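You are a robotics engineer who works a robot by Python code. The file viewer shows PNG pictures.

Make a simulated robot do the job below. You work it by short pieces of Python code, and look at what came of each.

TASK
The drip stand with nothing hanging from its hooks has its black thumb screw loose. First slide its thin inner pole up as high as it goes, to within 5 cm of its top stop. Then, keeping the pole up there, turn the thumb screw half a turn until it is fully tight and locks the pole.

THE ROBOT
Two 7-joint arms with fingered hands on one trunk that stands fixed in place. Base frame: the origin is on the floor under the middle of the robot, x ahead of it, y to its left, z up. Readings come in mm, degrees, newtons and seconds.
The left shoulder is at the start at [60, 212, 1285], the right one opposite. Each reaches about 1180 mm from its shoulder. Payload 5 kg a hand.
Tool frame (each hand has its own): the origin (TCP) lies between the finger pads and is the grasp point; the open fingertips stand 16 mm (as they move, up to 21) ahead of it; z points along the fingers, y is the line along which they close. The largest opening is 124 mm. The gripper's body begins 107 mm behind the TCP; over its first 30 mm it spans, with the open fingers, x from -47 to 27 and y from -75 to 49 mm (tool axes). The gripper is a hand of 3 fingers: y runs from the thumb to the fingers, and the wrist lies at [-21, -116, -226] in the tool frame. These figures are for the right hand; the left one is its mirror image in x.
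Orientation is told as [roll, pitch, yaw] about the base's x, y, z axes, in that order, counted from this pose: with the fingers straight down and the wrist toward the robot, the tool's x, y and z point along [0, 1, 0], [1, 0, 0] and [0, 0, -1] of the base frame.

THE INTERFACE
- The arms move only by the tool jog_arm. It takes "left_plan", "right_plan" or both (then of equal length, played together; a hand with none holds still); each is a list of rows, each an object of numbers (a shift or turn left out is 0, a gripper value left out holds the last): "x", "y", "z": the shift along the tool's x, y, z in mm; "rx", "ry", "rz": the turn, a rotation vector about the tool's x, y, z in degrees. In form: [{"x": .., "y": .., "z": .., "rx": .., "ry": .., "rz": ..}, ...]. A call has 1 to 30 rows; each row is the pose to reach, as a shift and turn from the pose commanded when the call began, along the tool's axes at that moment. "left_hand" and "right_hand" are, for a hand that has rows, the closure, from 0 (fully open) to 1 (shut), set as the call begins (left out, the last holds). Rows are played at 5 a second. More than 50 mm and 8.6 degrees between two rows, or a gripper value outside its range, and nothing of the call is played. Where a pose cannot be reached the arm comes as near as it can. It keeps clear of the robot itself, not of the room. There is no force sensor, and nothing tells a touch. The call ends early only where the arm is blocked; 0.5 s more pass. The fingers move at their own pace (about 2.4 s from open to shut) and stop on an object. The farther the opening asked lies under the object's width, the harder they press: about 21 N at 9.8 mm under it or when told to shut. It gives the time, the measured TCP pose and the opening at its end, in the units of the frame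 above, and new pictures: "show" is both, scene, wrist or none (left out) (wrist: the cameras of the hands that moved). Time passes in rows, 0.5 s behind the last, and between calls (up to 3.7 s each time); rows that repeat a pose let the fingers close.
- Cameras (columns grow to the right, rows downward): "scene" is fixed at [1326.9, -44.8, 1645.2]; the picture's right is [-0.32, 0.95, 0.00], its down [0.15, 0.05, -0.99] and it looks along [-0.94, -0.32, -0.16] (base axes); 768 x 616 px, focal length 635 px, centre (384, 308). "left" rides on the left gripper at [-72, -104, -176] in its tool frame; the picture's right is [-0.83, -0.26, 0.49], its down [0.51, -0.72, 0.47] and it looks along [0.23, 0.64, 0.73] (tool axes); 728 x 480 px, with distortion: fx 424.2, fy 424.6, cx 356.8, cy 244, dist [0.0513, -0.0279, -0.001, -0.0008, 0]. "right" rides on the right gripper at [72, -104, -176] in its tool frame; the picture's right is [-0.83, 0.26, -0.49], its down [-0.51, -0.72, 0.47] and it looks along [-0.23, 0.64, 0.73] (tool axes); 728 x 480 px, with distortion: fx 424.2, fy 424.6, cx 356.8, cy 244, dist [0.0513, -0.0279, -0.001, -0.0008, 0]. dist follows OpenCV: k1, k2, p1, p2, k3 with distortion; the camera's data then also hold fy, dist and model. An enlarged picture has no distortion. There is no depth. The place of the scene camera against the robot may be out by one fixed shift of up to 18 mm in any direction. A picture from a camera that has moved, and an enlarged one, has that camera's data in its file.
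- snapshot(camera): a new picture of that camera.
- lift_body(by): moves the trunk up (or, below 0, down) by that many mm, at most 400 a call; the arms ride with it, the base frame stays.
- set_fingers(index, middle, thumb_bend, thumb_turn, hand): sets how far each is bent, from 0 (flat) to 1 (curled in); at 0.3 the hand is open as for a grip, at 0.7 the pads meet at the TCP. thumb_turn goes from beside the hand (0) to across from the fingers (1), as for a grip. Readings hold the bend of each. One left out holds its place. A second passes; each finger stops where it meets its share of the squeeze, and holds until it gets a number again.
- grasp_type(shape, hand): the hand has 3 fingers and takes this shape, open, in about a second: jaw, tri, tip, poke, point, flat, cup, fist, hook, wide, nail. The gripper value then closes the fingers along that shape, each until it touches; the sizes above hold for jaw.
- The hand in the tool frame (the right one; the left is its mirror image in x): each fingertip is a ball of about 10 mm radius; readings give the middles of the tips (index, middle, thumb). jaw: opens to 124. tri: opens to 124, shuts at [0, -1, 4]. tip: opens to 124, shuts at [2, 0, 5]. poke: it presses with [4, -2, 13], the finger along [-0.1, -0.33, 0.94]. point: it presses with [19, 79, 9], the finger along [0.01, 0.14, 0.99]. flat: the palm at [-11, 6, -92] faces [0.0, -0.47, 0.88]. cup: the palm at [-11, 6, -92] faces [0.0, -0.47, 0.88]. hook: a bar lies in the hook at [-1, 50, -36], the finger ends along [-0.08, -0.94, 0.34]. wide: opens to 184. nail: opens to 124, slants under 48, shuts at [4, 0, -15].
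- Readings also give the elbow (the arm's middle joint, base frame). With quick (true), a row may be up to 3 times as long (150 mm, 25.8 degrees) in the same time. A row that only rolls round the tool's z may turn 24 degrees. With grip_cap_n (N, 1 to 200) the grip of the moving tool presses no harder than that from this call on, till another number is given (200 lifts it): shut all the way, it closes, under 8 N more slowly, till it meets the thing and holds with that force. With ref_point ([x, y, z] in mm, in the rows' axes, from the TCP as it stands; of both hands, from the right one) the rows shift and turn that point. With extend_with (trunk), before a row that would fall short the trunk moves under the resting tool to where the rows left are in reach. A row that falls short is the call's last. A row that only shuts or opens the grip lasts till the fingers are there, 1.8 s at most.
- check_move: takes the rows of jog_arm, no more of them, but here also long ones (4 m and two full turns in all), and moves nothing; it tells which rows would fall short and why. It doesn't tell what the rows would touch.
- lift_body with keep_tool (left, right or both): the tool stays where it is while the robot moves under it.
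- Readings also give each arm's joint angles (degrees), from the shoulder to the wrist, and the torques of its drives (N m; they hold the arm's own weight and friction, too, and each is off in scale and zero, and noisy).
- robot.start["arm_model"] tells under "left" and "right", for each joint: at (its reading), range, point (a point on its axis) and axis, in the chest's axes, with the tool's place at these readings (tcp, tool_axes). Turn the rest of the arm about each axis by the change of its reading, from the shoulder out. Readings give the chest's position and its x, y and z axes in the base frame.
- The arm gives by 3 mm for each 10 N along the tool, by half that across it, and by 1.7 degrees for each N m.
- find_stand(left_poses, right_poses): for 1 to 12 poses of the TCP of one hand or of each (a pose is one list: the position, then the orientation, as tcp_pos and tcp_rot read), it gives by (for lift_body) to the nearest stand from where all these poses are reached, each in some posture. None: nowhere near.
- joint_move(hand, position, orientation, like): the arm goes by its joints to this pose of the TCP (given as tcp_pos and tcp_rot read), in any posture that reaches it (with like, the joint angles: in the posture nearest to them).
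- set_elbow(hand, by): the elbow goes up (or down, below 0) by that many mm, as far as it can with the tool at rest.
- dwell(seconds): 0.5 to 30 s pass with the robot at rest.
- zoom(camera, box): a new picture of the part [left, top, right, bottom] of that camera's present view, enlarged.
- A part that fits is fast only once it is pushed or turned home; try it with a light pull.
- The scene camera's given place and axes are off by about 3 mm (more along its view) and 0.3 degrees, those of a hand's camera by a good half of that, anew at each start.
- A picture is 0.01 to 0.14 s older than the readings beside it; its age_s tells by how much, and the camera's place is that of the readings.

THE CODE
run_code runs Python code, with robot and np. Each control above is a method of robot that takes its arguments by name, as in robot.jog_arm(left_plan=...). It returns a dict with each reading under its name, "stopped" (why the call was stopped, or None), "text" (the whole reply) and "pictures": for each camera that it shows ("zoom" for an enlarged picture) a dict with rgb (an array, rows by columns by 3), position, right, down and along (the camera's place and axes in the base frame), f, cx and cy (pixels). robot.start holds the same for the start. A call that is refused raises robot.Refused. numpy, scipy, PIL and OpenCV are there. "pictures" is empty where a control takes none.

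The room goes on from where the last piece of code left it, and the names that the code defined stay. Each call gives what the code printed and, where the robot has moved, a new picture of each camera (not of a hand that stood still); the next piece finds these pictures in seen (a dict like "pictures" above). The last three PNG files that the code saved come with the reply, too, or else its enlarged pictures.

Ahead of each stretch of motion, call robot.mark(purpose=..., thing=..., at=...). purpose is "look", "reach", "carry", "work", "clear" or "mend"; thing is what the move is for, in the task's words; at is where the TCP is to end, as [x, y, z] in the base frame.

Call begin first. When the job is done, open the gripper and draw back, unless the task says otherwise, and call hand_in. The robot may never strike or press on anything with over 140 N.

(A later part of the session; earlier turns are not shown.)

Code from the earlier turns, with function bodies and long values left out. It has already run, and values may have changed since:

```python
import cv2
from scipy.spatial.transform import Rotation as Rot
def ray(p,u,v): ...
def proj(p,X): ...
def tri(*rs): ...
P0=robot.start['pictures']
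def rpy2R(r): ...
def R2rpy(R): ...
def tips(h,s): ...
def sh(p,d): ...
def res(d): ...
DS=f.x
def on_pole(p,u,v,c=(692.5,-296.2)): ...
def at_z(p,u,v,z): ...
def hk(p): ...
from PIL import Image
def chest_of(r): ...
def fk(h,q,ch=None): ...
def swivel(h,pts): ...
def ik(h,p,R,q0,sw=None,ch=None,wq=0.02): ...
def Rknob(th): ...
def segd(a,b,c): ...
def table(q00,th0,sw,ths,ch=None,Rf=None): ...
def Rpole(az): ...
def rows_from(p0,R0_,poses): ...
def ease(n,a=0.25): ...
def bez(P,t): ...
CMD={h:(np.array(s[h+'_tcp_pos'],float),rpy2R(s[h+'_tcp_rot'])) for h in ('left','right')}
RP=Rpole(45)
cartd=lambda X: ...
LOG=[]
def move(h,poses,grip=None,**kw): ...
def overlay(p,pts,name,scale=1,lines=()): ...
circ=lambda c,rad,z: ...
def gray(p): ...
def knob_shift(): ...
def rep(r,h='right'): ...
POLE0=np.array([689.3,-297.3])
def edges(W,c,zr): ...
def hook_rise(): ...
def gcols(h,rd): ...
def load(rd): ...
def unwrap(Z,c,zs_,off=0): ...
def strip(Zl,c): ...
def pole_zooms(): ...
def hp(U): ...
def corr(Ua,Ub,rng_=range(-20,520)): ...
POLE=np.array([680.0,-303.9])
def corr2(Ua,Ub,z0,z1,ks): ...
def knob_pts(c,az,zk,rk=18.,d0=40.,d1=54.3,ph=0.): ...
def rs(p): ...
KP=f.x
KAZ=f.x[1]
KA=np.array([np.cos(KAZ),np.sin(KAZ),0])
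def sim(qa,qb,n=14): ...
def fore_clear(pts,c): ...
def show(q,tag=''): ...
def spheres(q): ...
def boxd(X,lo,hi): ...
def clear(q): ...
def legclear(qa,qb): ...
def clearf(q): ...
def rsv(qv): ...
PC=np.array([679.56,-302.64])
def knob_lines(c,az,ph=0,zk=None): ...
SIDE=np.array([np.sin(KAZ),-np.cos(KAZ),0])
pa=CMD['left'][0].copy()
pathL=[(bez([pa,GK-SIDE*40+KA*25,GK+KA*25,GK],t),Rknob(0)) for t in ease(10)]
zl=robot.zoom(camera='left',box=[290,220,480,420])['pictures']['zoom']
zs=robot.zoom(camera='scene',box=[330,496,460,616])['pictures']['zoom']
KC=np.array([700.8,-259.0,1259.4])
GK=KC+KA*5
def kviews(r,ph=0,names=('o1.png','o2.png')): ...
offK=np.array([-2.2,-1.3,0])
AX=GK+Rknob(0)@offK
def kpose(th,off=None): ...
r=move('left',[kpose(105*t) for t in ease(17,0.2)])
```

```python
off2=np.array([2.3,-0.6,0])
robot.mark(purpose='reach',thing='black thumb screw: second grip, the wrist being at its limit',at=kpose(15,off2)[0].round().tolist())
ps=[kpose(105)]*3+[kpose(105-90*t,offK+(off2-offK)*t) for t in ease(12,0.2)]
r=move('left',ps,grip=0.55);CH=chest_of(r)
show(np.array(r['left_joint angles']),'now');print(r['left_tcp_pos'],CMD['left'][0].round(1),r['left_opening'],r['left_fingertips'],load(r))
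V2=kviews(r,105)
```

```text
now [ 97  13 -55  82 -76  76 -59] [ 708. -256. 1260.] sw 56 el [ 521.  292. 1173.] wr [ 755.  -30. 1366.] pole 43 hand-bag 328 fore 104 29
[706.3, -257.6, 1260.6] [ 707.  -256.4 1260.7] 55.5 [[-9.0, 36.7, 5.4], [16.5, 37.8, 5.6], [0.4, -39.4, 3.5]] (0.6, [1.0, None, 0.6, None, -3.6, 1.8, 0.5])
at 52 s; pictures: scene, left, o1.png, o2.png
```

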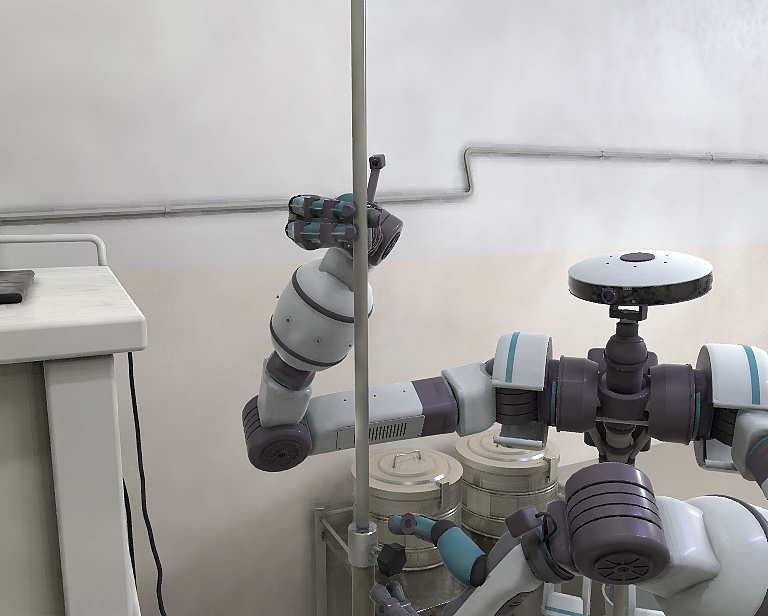

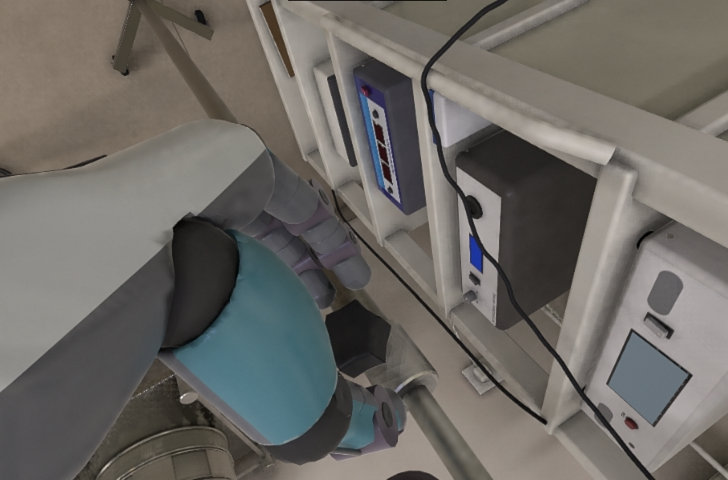

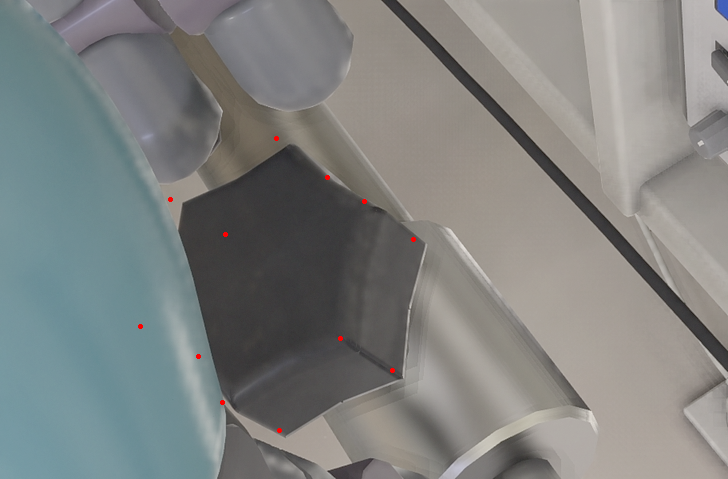

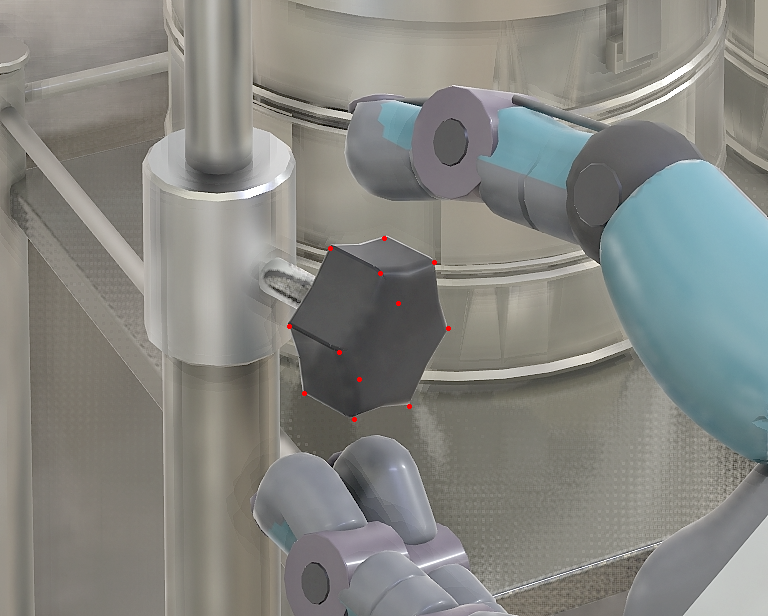

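```python
robot.mark(purpose='work',thing='turn the black thumb screw tight',at=kpose(90,off2)[0].round().tolist())
r=move('left',[kpose(15,off2)]*6,grip=1.0)
print(r['left_opening'],r['left_fingertips'],r['left_joint torques'])
V3=kviews(r,105,('o0.png','o0b.png'))
r=move('left',[kpose(15+75*t,off2) for t in ease(14,0.25)]);CH=chest_of(r)
show(np.array(r['left_joint angles']),'now');print(r['text']);print(load(r),CMD['left'][0])
V4=kviews(r,180)
Image.open('o0.png').save('o3.png')
```

```text
23.1 [[-9.4, 20.7, 4.5], [15.2, 20.0, 4.5], [0.9, -24.1, 4.4]] [64.53, -2.45, 19.66, 3.4, 0.38, -1.36, -0.48]
now [  78   15  -46   96  -90   37 -120] [ 705. -255. 1262.] sw 43 el [ 457.  308. 1032.] wr [ 694.   -2. 1242.] pole 55 hand-bag 248 fore 131 63
clock: 58.0
left_tcp_pos: [704.7, -255.8, 1263.4]
left_tcp_rot: [-89.8, 0.2, -24.9]
left_opening: 23.2
left_shape: jaw
left_bend: [0.63, 0.64, 0.62, 1.0]
left_fingertips: [[-7.9, 20.8, 4.9], [16.8, 20.9, 4.4], [0.6, -22.5, 3.3]]
left_joint angles: [77.5, 14.7, -45.8, 95.9, -90.4, 37.2, -120.4]
left_joint torques: [58.34, -3.53, 19.04, 6.68, 0.19, -3.4, -0.3]
left_elbow: [457.4, 306.8, 1033.6]
right_tcp_pos: [678.1, -306.0, 1639.4]
right_tcp_rot: [90.1, -0.1, -44.8]
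right_opening: 11.8
right_shape: jaw
right_bend: [0.68, 0.67, 0.67, 1.0]
right_fingertips: [[7.7, 14.4, 4.4], [-14.4, 14.5, 5.3], [0.3, -14.8, 3.5]]
right_joint angles: [98.0, 56.1, -17.9, 118.8, 50.9, -75.7, 122.5]
right_joint torques: [29.66, 6.07, 12.24, 2.11, -0.83, 2.42, 0.26]
right_elbow: [336.0, -602.3, 1247.7]
left joints allow a turn about the tool's z of: [30.0, -360.0]
trunk travel left (down, up): [-475.0, 88.0]
chest position: [42.2, -0.3, 1291.3]
chest axes: [[0.9207, 0.0001, -0.3902], [0.0, 1.0, 0.0003], [0.3902, -0.0002, 0.9207]]
(1.9, [1.7, None, 2.3, None, -2.5, 3.2, 2.1]) [ 705.43156711 -255.62530207 1263.        ]
at 58 s; pictures: scene, left, o1.png, o2.png, o3.png
```

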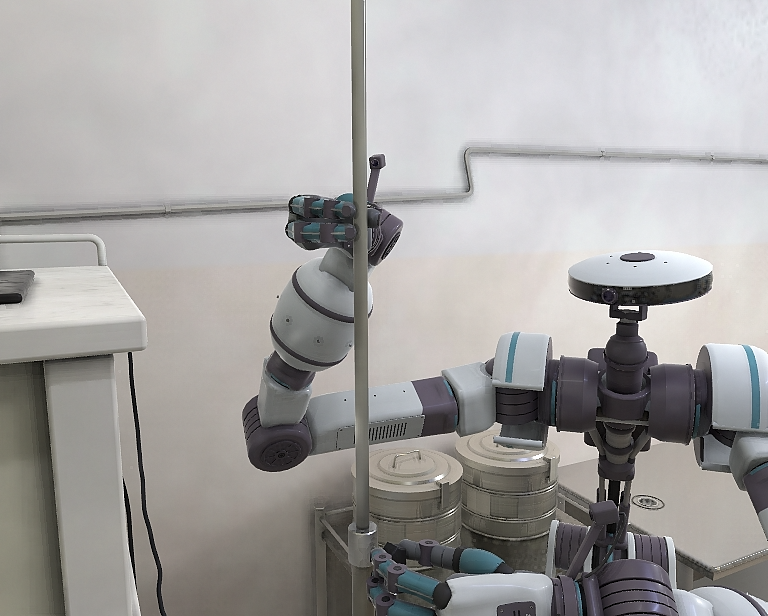

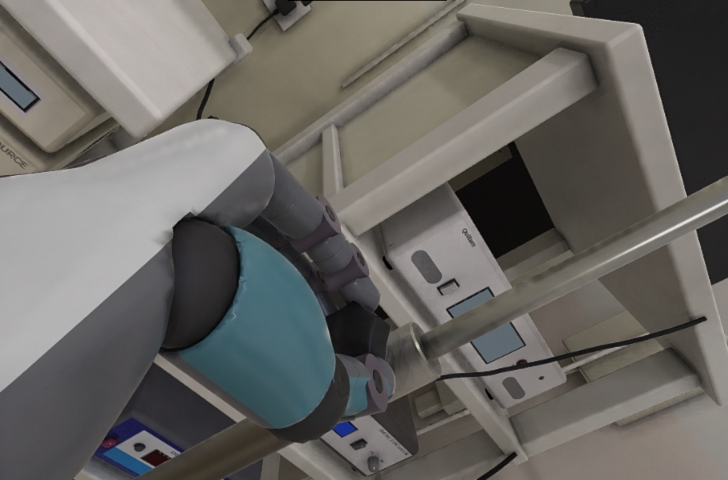

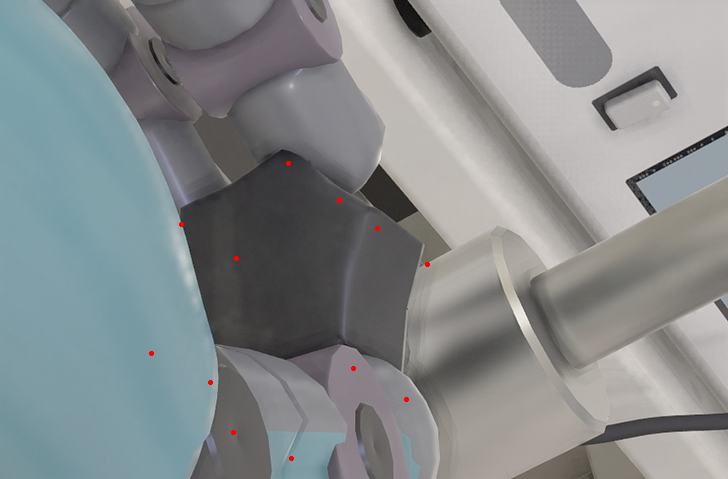

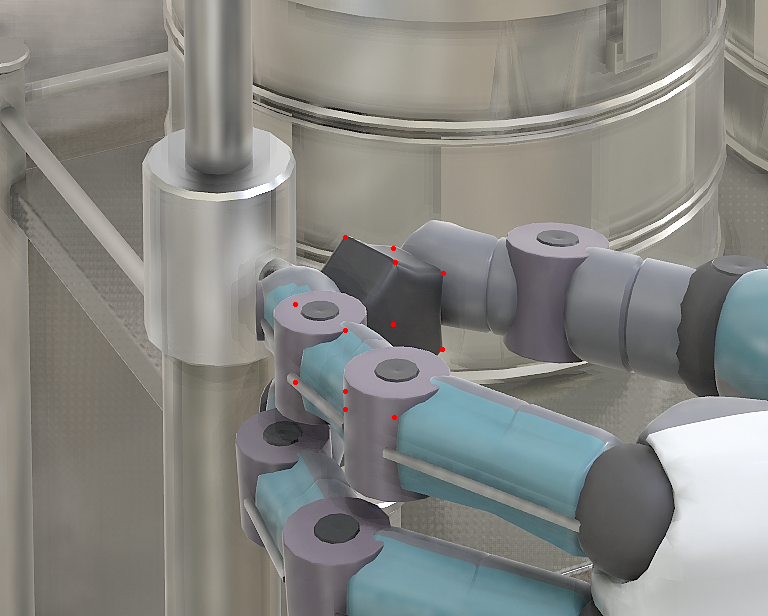

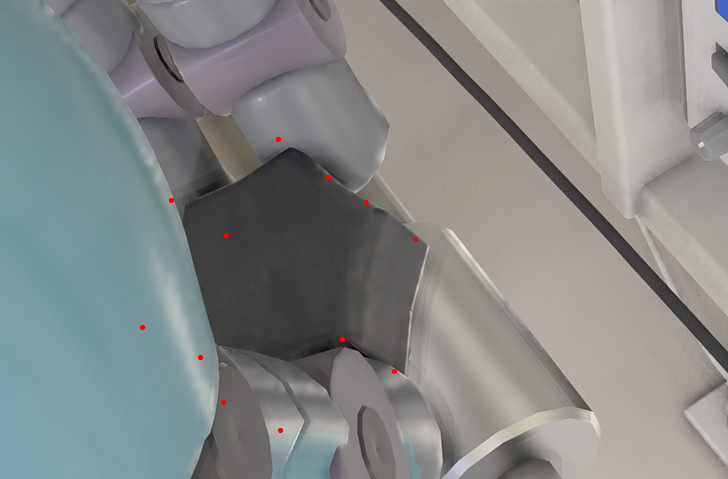

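```python
r=move('left',[kpose(90+d,off2) for d in (3,7,10,12)]);CH=chest_of(r)
print(r['left_tcp_pos'],r['left_tcp_rot'],r['left_opening'],r['left_fingertips'],r['left_joint torques'],load(r))
V5=kviews(r,180)
```

```text
[704.5, -255.6, 1263.5] [-89.9, -11.7, -24.7] 23.6 [[-8.7, 20.1, 4.8], [15.8, 18.9, 4.0], [-2.4, -22.9, 3.6]] [58.6, -4.71, 17.04, 8.37, 0.25, -2.71, -0.39] (1.5, [1.6, None, 2.0, None, -3.3, 2.6, 3.2])
at 60 s; pictures: scene, left, o1.png, o2.png
```

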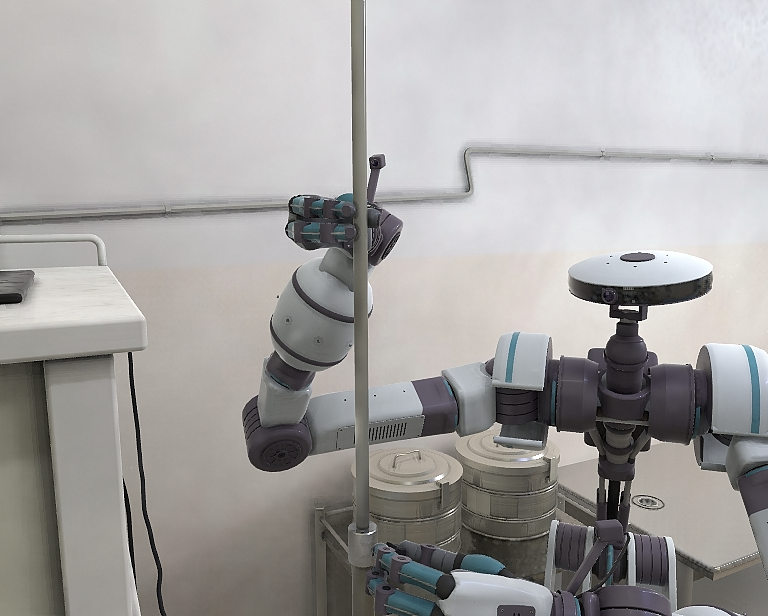

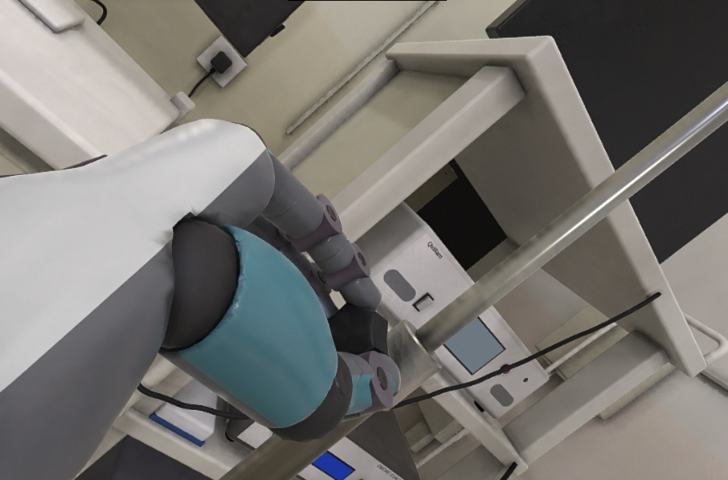

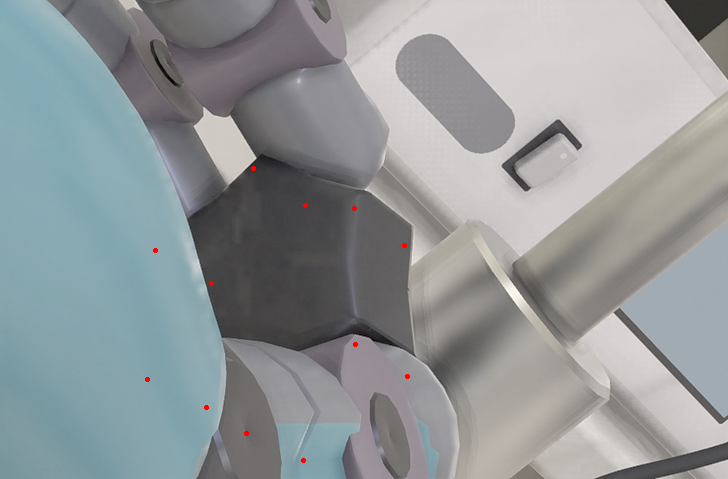

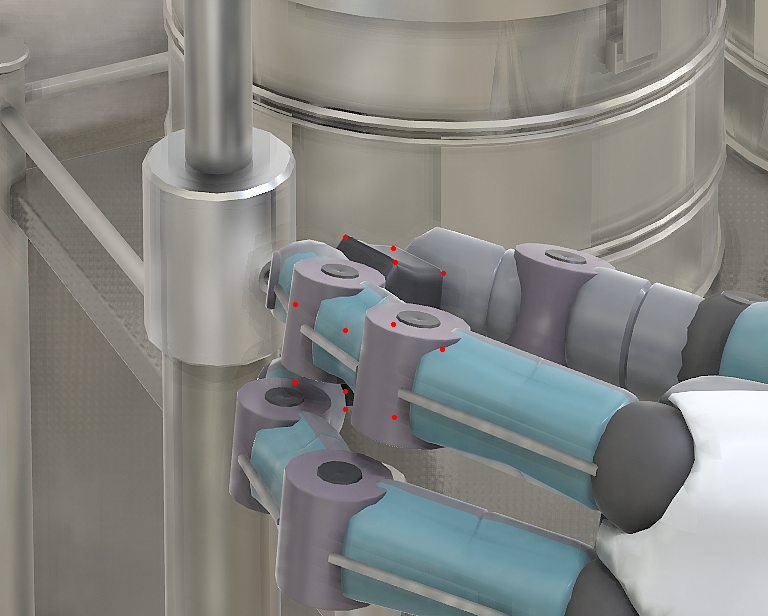

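```python
pl,Rl=CMD['left'];pr,Rr=CMD['right']
EL=pl+KA*45-SIDE*150;ER=pr-RP[:,2]*120+[0,0,10]
RE=RP@Rot.from_euler('y',20,degrees=True).as_matrix()
ts=ease(14)
PL=[(pl,Rl)]*3+[(bez([pl,pl+KA*65,pl+KA*55-SIDE*15,EL],t),Rknob(102-20*t*t)) for t in ts]
PR=[(pr,Rr)]*3+[(pr+(ER-pr)*t,RP@Rot.from_euler('y',20*t*t,degrees=True).as_matrix()) for t in ts]
q=np.array(r['left_joint angles']);cs=[]
for p,R in PL:
    q,e=ik('left',p,R,q,wq=0.05);cs.append(clear(q))
    d=p-pl;print(round(d@KA),round(-d@SIDE),cs[-1],end=' | ')
cam=dict(P0['right']);cam['position']=ER+RE@[72,-104,-176]
for k,vv in (('right',[-0.83,0.26,-0.49]),('down',[-0.51,-0.72,0.47]),('along',[-0.23,0.64,0.73])): cam[k]=RE@np.array(vv)
print('\ntop px',proj(cam,[680,-304,1975]))
ck=robot.check_move(left_plan=rows_from(pl,Rl,PL),right_plan=rows_from(pr,Rr,PR))['text'];print(ck)
```

```text
0 0 [255.  62.  34. 263. 285.] | 0 0 [255.  62.  34. 263. 285.] | 0 0 [255.  62.  34. 263. 285.] | 5 0 [251.  60.  37. 264. 286.] | 14 0 [245.  56.  45. 267. 287.] | 25 1 [237.  48.  55. 270. 289.] | 35 4 [230.  40.  64. 274. 291.] | 42 8 [222.  35.  69. 277. 293.] | 47 15 [216.  32.  72. 278. 296.] | 51 24 [210.  33.  73. 279. 298.] | 52 37 [203.  36.  72. 281. 302.] | 52 53 [196.  43.  72. 283. 306.] | 51 72 [189.  55.  74. 286. 310.] | 49 97 [182.  72.  80. 290. 315.] | 47 121 [178.  90.  91. 294. 319.] | 46 140 [176.  99. 102. 296. 318.] | 45 150 [176. 105. 108. 298. 310.] | 
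top px [-97.13857227 265.53259818]
every row is in reach
left fingertips at the last pose, as now bent (base frame): [[605.0, -166.0, 1269.0], [601.0, -163.0, 1245.0], [566.0, -146.0, 1269.0]]
right fingertips at the last pose, as now bent (base frame): [[604.0, -399.0, 1658.0], [611.0, -394.0, 1637.0], [586.0, -378.0, 1650.0]]
at 60 s; pictures: scene
```

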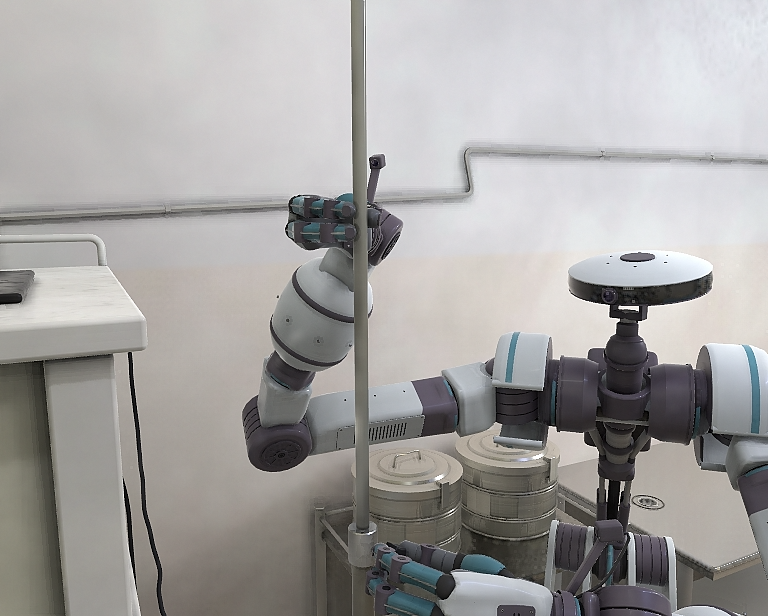

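```python
EL=pl+KA*40-SIDE*150;ER=pr-RP[:,2]*130+[0,0,80]
RE=RP@Rot.from_euler('y',25,degrees=True).as_matrix()
PL=[(pl,Rl)]*3+[(bez([pl,pl+KA*55,pl+KA*42-SIDE*15,EL],t),Rknob(102-15*t*t)) for t in ts]
PR=[(pr,Rr)]*3+[(bez([pr,pr-RP[:,2]*80,ER],t),RP@Rot.from_euler('y',25*t*t,degrees=True).as_matrix()) for t in ts]
cam['position']=ER+RE@[72,-104,-176]
for k,vv in (('right',[-0.83,0.26,-0.49]),('down',[-0.51,-0.72,0.47]),('along',[-0.23,0.64,0.73])): cam[k]=RE@np.array(vv)
px=proj(cam,[680,-304,1975]);print(px)
aL,aR=rows_from(pl,Rl,PL),rows_from(pr,Rr,PR)
ck=robot.check_move(left_plan=aL,right_plan=aR)['text'];print(ck)
if ck.startswith('every'):
    robot.mark(purpose='clear',thing='thumb screw and inner pole of the drip stand',at=ER.round().tolist())
    r=robot.jog_arm(left_plan=aL,right_plan=aR,left_hand=0.0,right_hand=0.0);LOG.append(r)
    print(r['text']);CMD['left']=PL[-1];CMD['right']=PR[-1]
    V6=kviews(r,180,('o0.png','o2.png'));print(knob_shift())
```

```text
[ 26.16502949 323.23553263]
every row is in reach
left fingertips at the last pose, as now bent (base frame): [[602.0, -170.0, 1271.0], [600.0, -168.0, 1246.0], [563.0, -150.0, 1267.0]]
right fingertips at the last pose, as now bent (base frame): [[597.0, -407.0, 1728.0], [605.0, -400.0, 1708.0], [578.0, -386.0, 1720.0]]
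clock: 69.2
left_tcp_pos: [585.9, -155.8, 1264.4]
left_tcp_rot: [-90.3, 3.1, -24.9]
left_opening: 119.5
left_shape: jaw
left_bend: [0.3, 0.3, 0.33, 0.97]
left_fingertips: [[-8.5, 70.5, 4.1], [15.5, 72.6, 5.2], [-0.1, -72.0, 1.9]]
left_joint angles: [70.7, 30.0, -43.4, 119.3, -95.9, 36.9, -103.6]
left_joint torques: [48.73, 1.53, 17.58, 5.51, 0.1, -2.54, -0.38]
left_elbow: [393.2, 431.1, 1017.9]
right_tcp_pos: [585.5, -397.2, 1719.9]
right_tcp_rot: [114.8, 0.1, -44.9]
right_opening: 118.9
right_shape: jaw
right_bend: [0.3, 0.3, 0.33, 0.97]
right_fingertips: [[8.9, 71.0, 4.3], [-14.6, 72.4, 5.4], [0.0, -72.7, 1.6]]
right_joint angles: [85.0, 59.5, 2.7, 122.7, 47.5, -63.3, 134.6]
right_joint torques: [23.5, 14.22, 8.1, 0.33, -0.9, 1.61, 0.12]
right_elbow: [288.5, -624.9, 1205.9]
left joints allow a turn about the tool's z of: [40.0, -360.0]
right joints allow a turn about the tool's z of: [70.0, -360.0]
trunk travel left (down, up): [-475.0, 88.0]
chest position: [41.9, -0.1, 1291.5]
chest axes: [[0.9209, 0.0, -0.3897], [0.0, 1.0, 0.0001], [0.3897, 0.0, 0.9209]]
(-2.2, 6.5, 0.7)
at 69 s; pictures: scene, right, left, o0.png, o2.png
```

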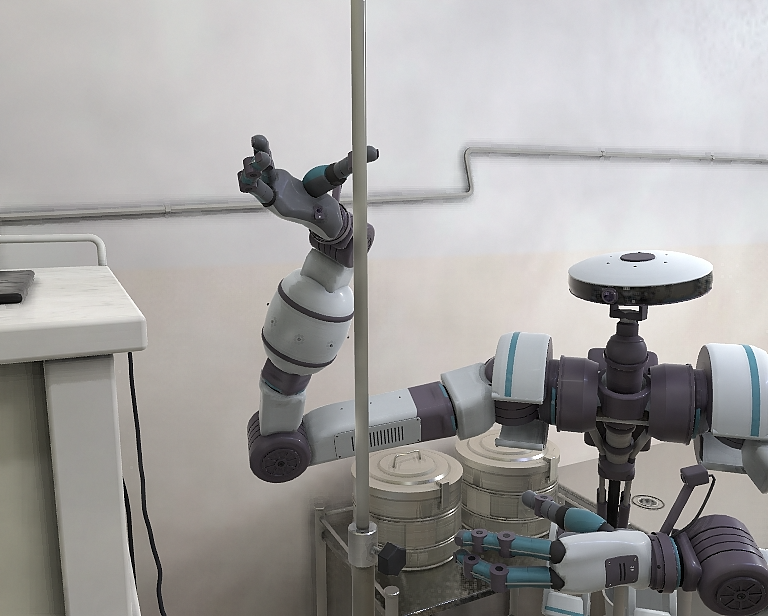

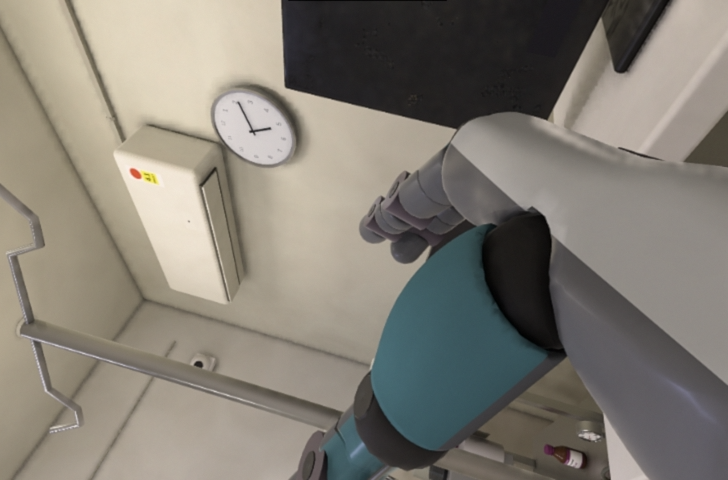

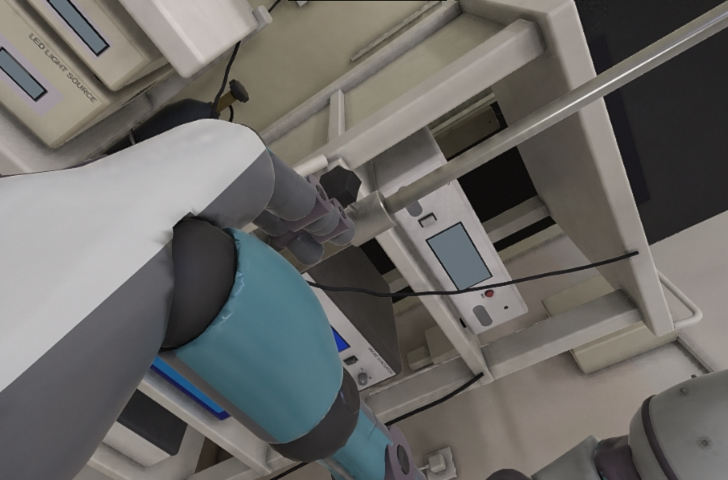

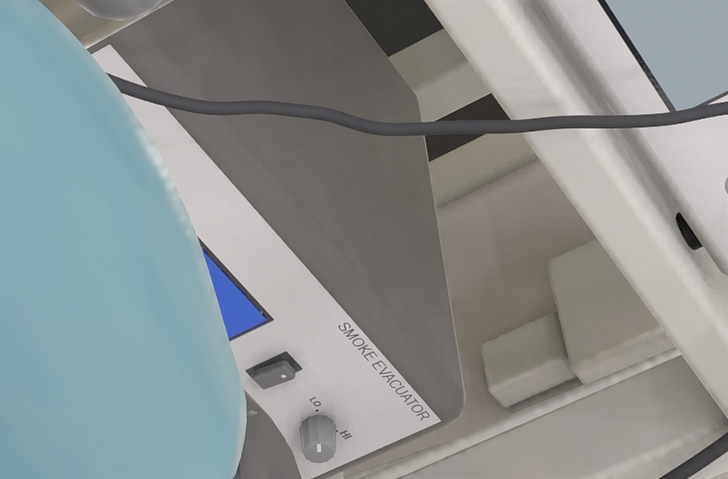

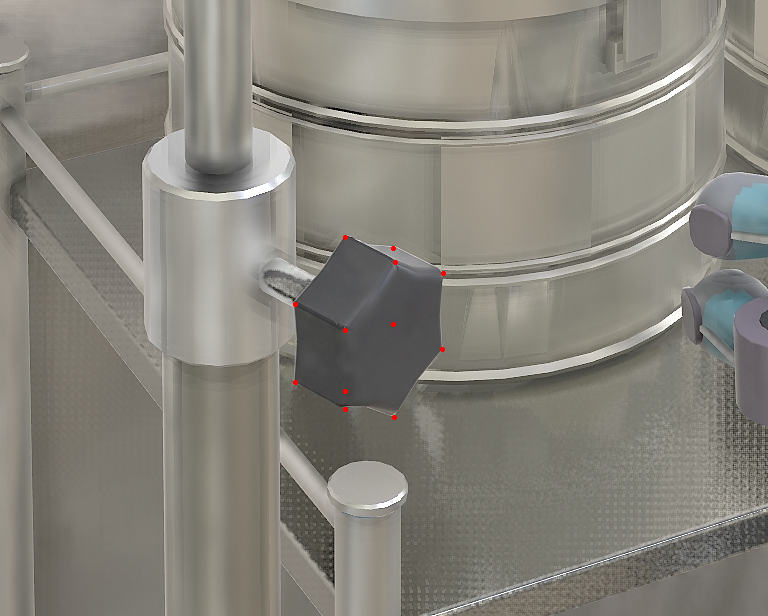

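```python
za=robot.zoom(camera='right',box=[0,290,90,370])['pictures']['zoom']
robot.dwell(seconds=2)
zb=robot.zoom(camera='right',box=[0,290,90,370])['pictures']['zoom']
print(cv2.phaseCorrelate(gray(za),gray(zb)))
print('top z',on_pole(seen['right'],21,328,POLE), 'stand shift',np.linalg.norm(PC-POLE0))
overlay(zb,[np.r_[POLE,z] for z in (1975,1965,1955)],'o1.png')
```

```text
((1.5452647043984484, -0.6219835974487751), 0.9377039193780007)
top z [ 678.57802106 -301.20182212 1975.7529844 ] stand shift 11.107799061920408
at 71 s; pictures: scene, o1.png
```

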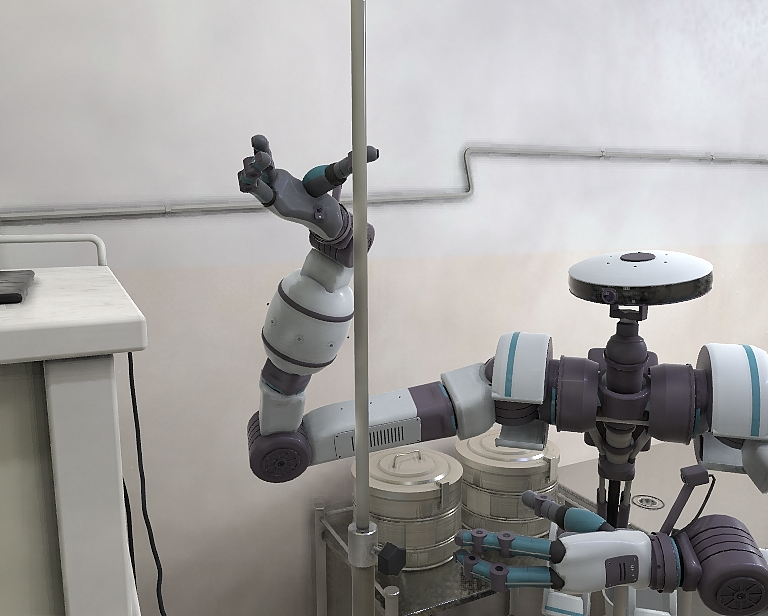

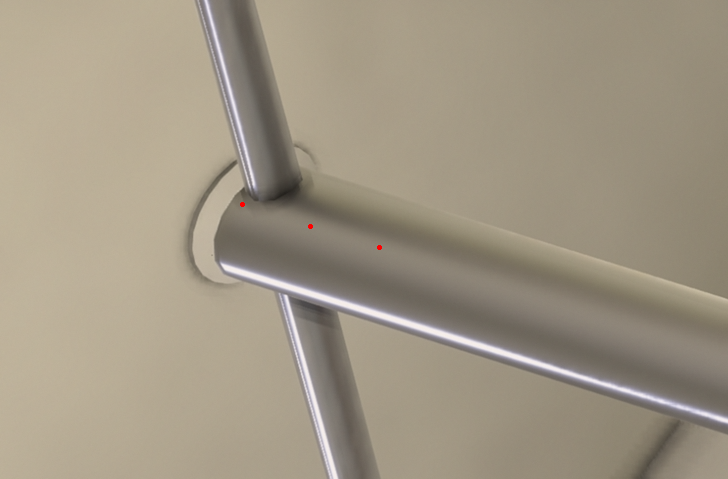

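Request:
hand_in()

```text
Handed in.
```

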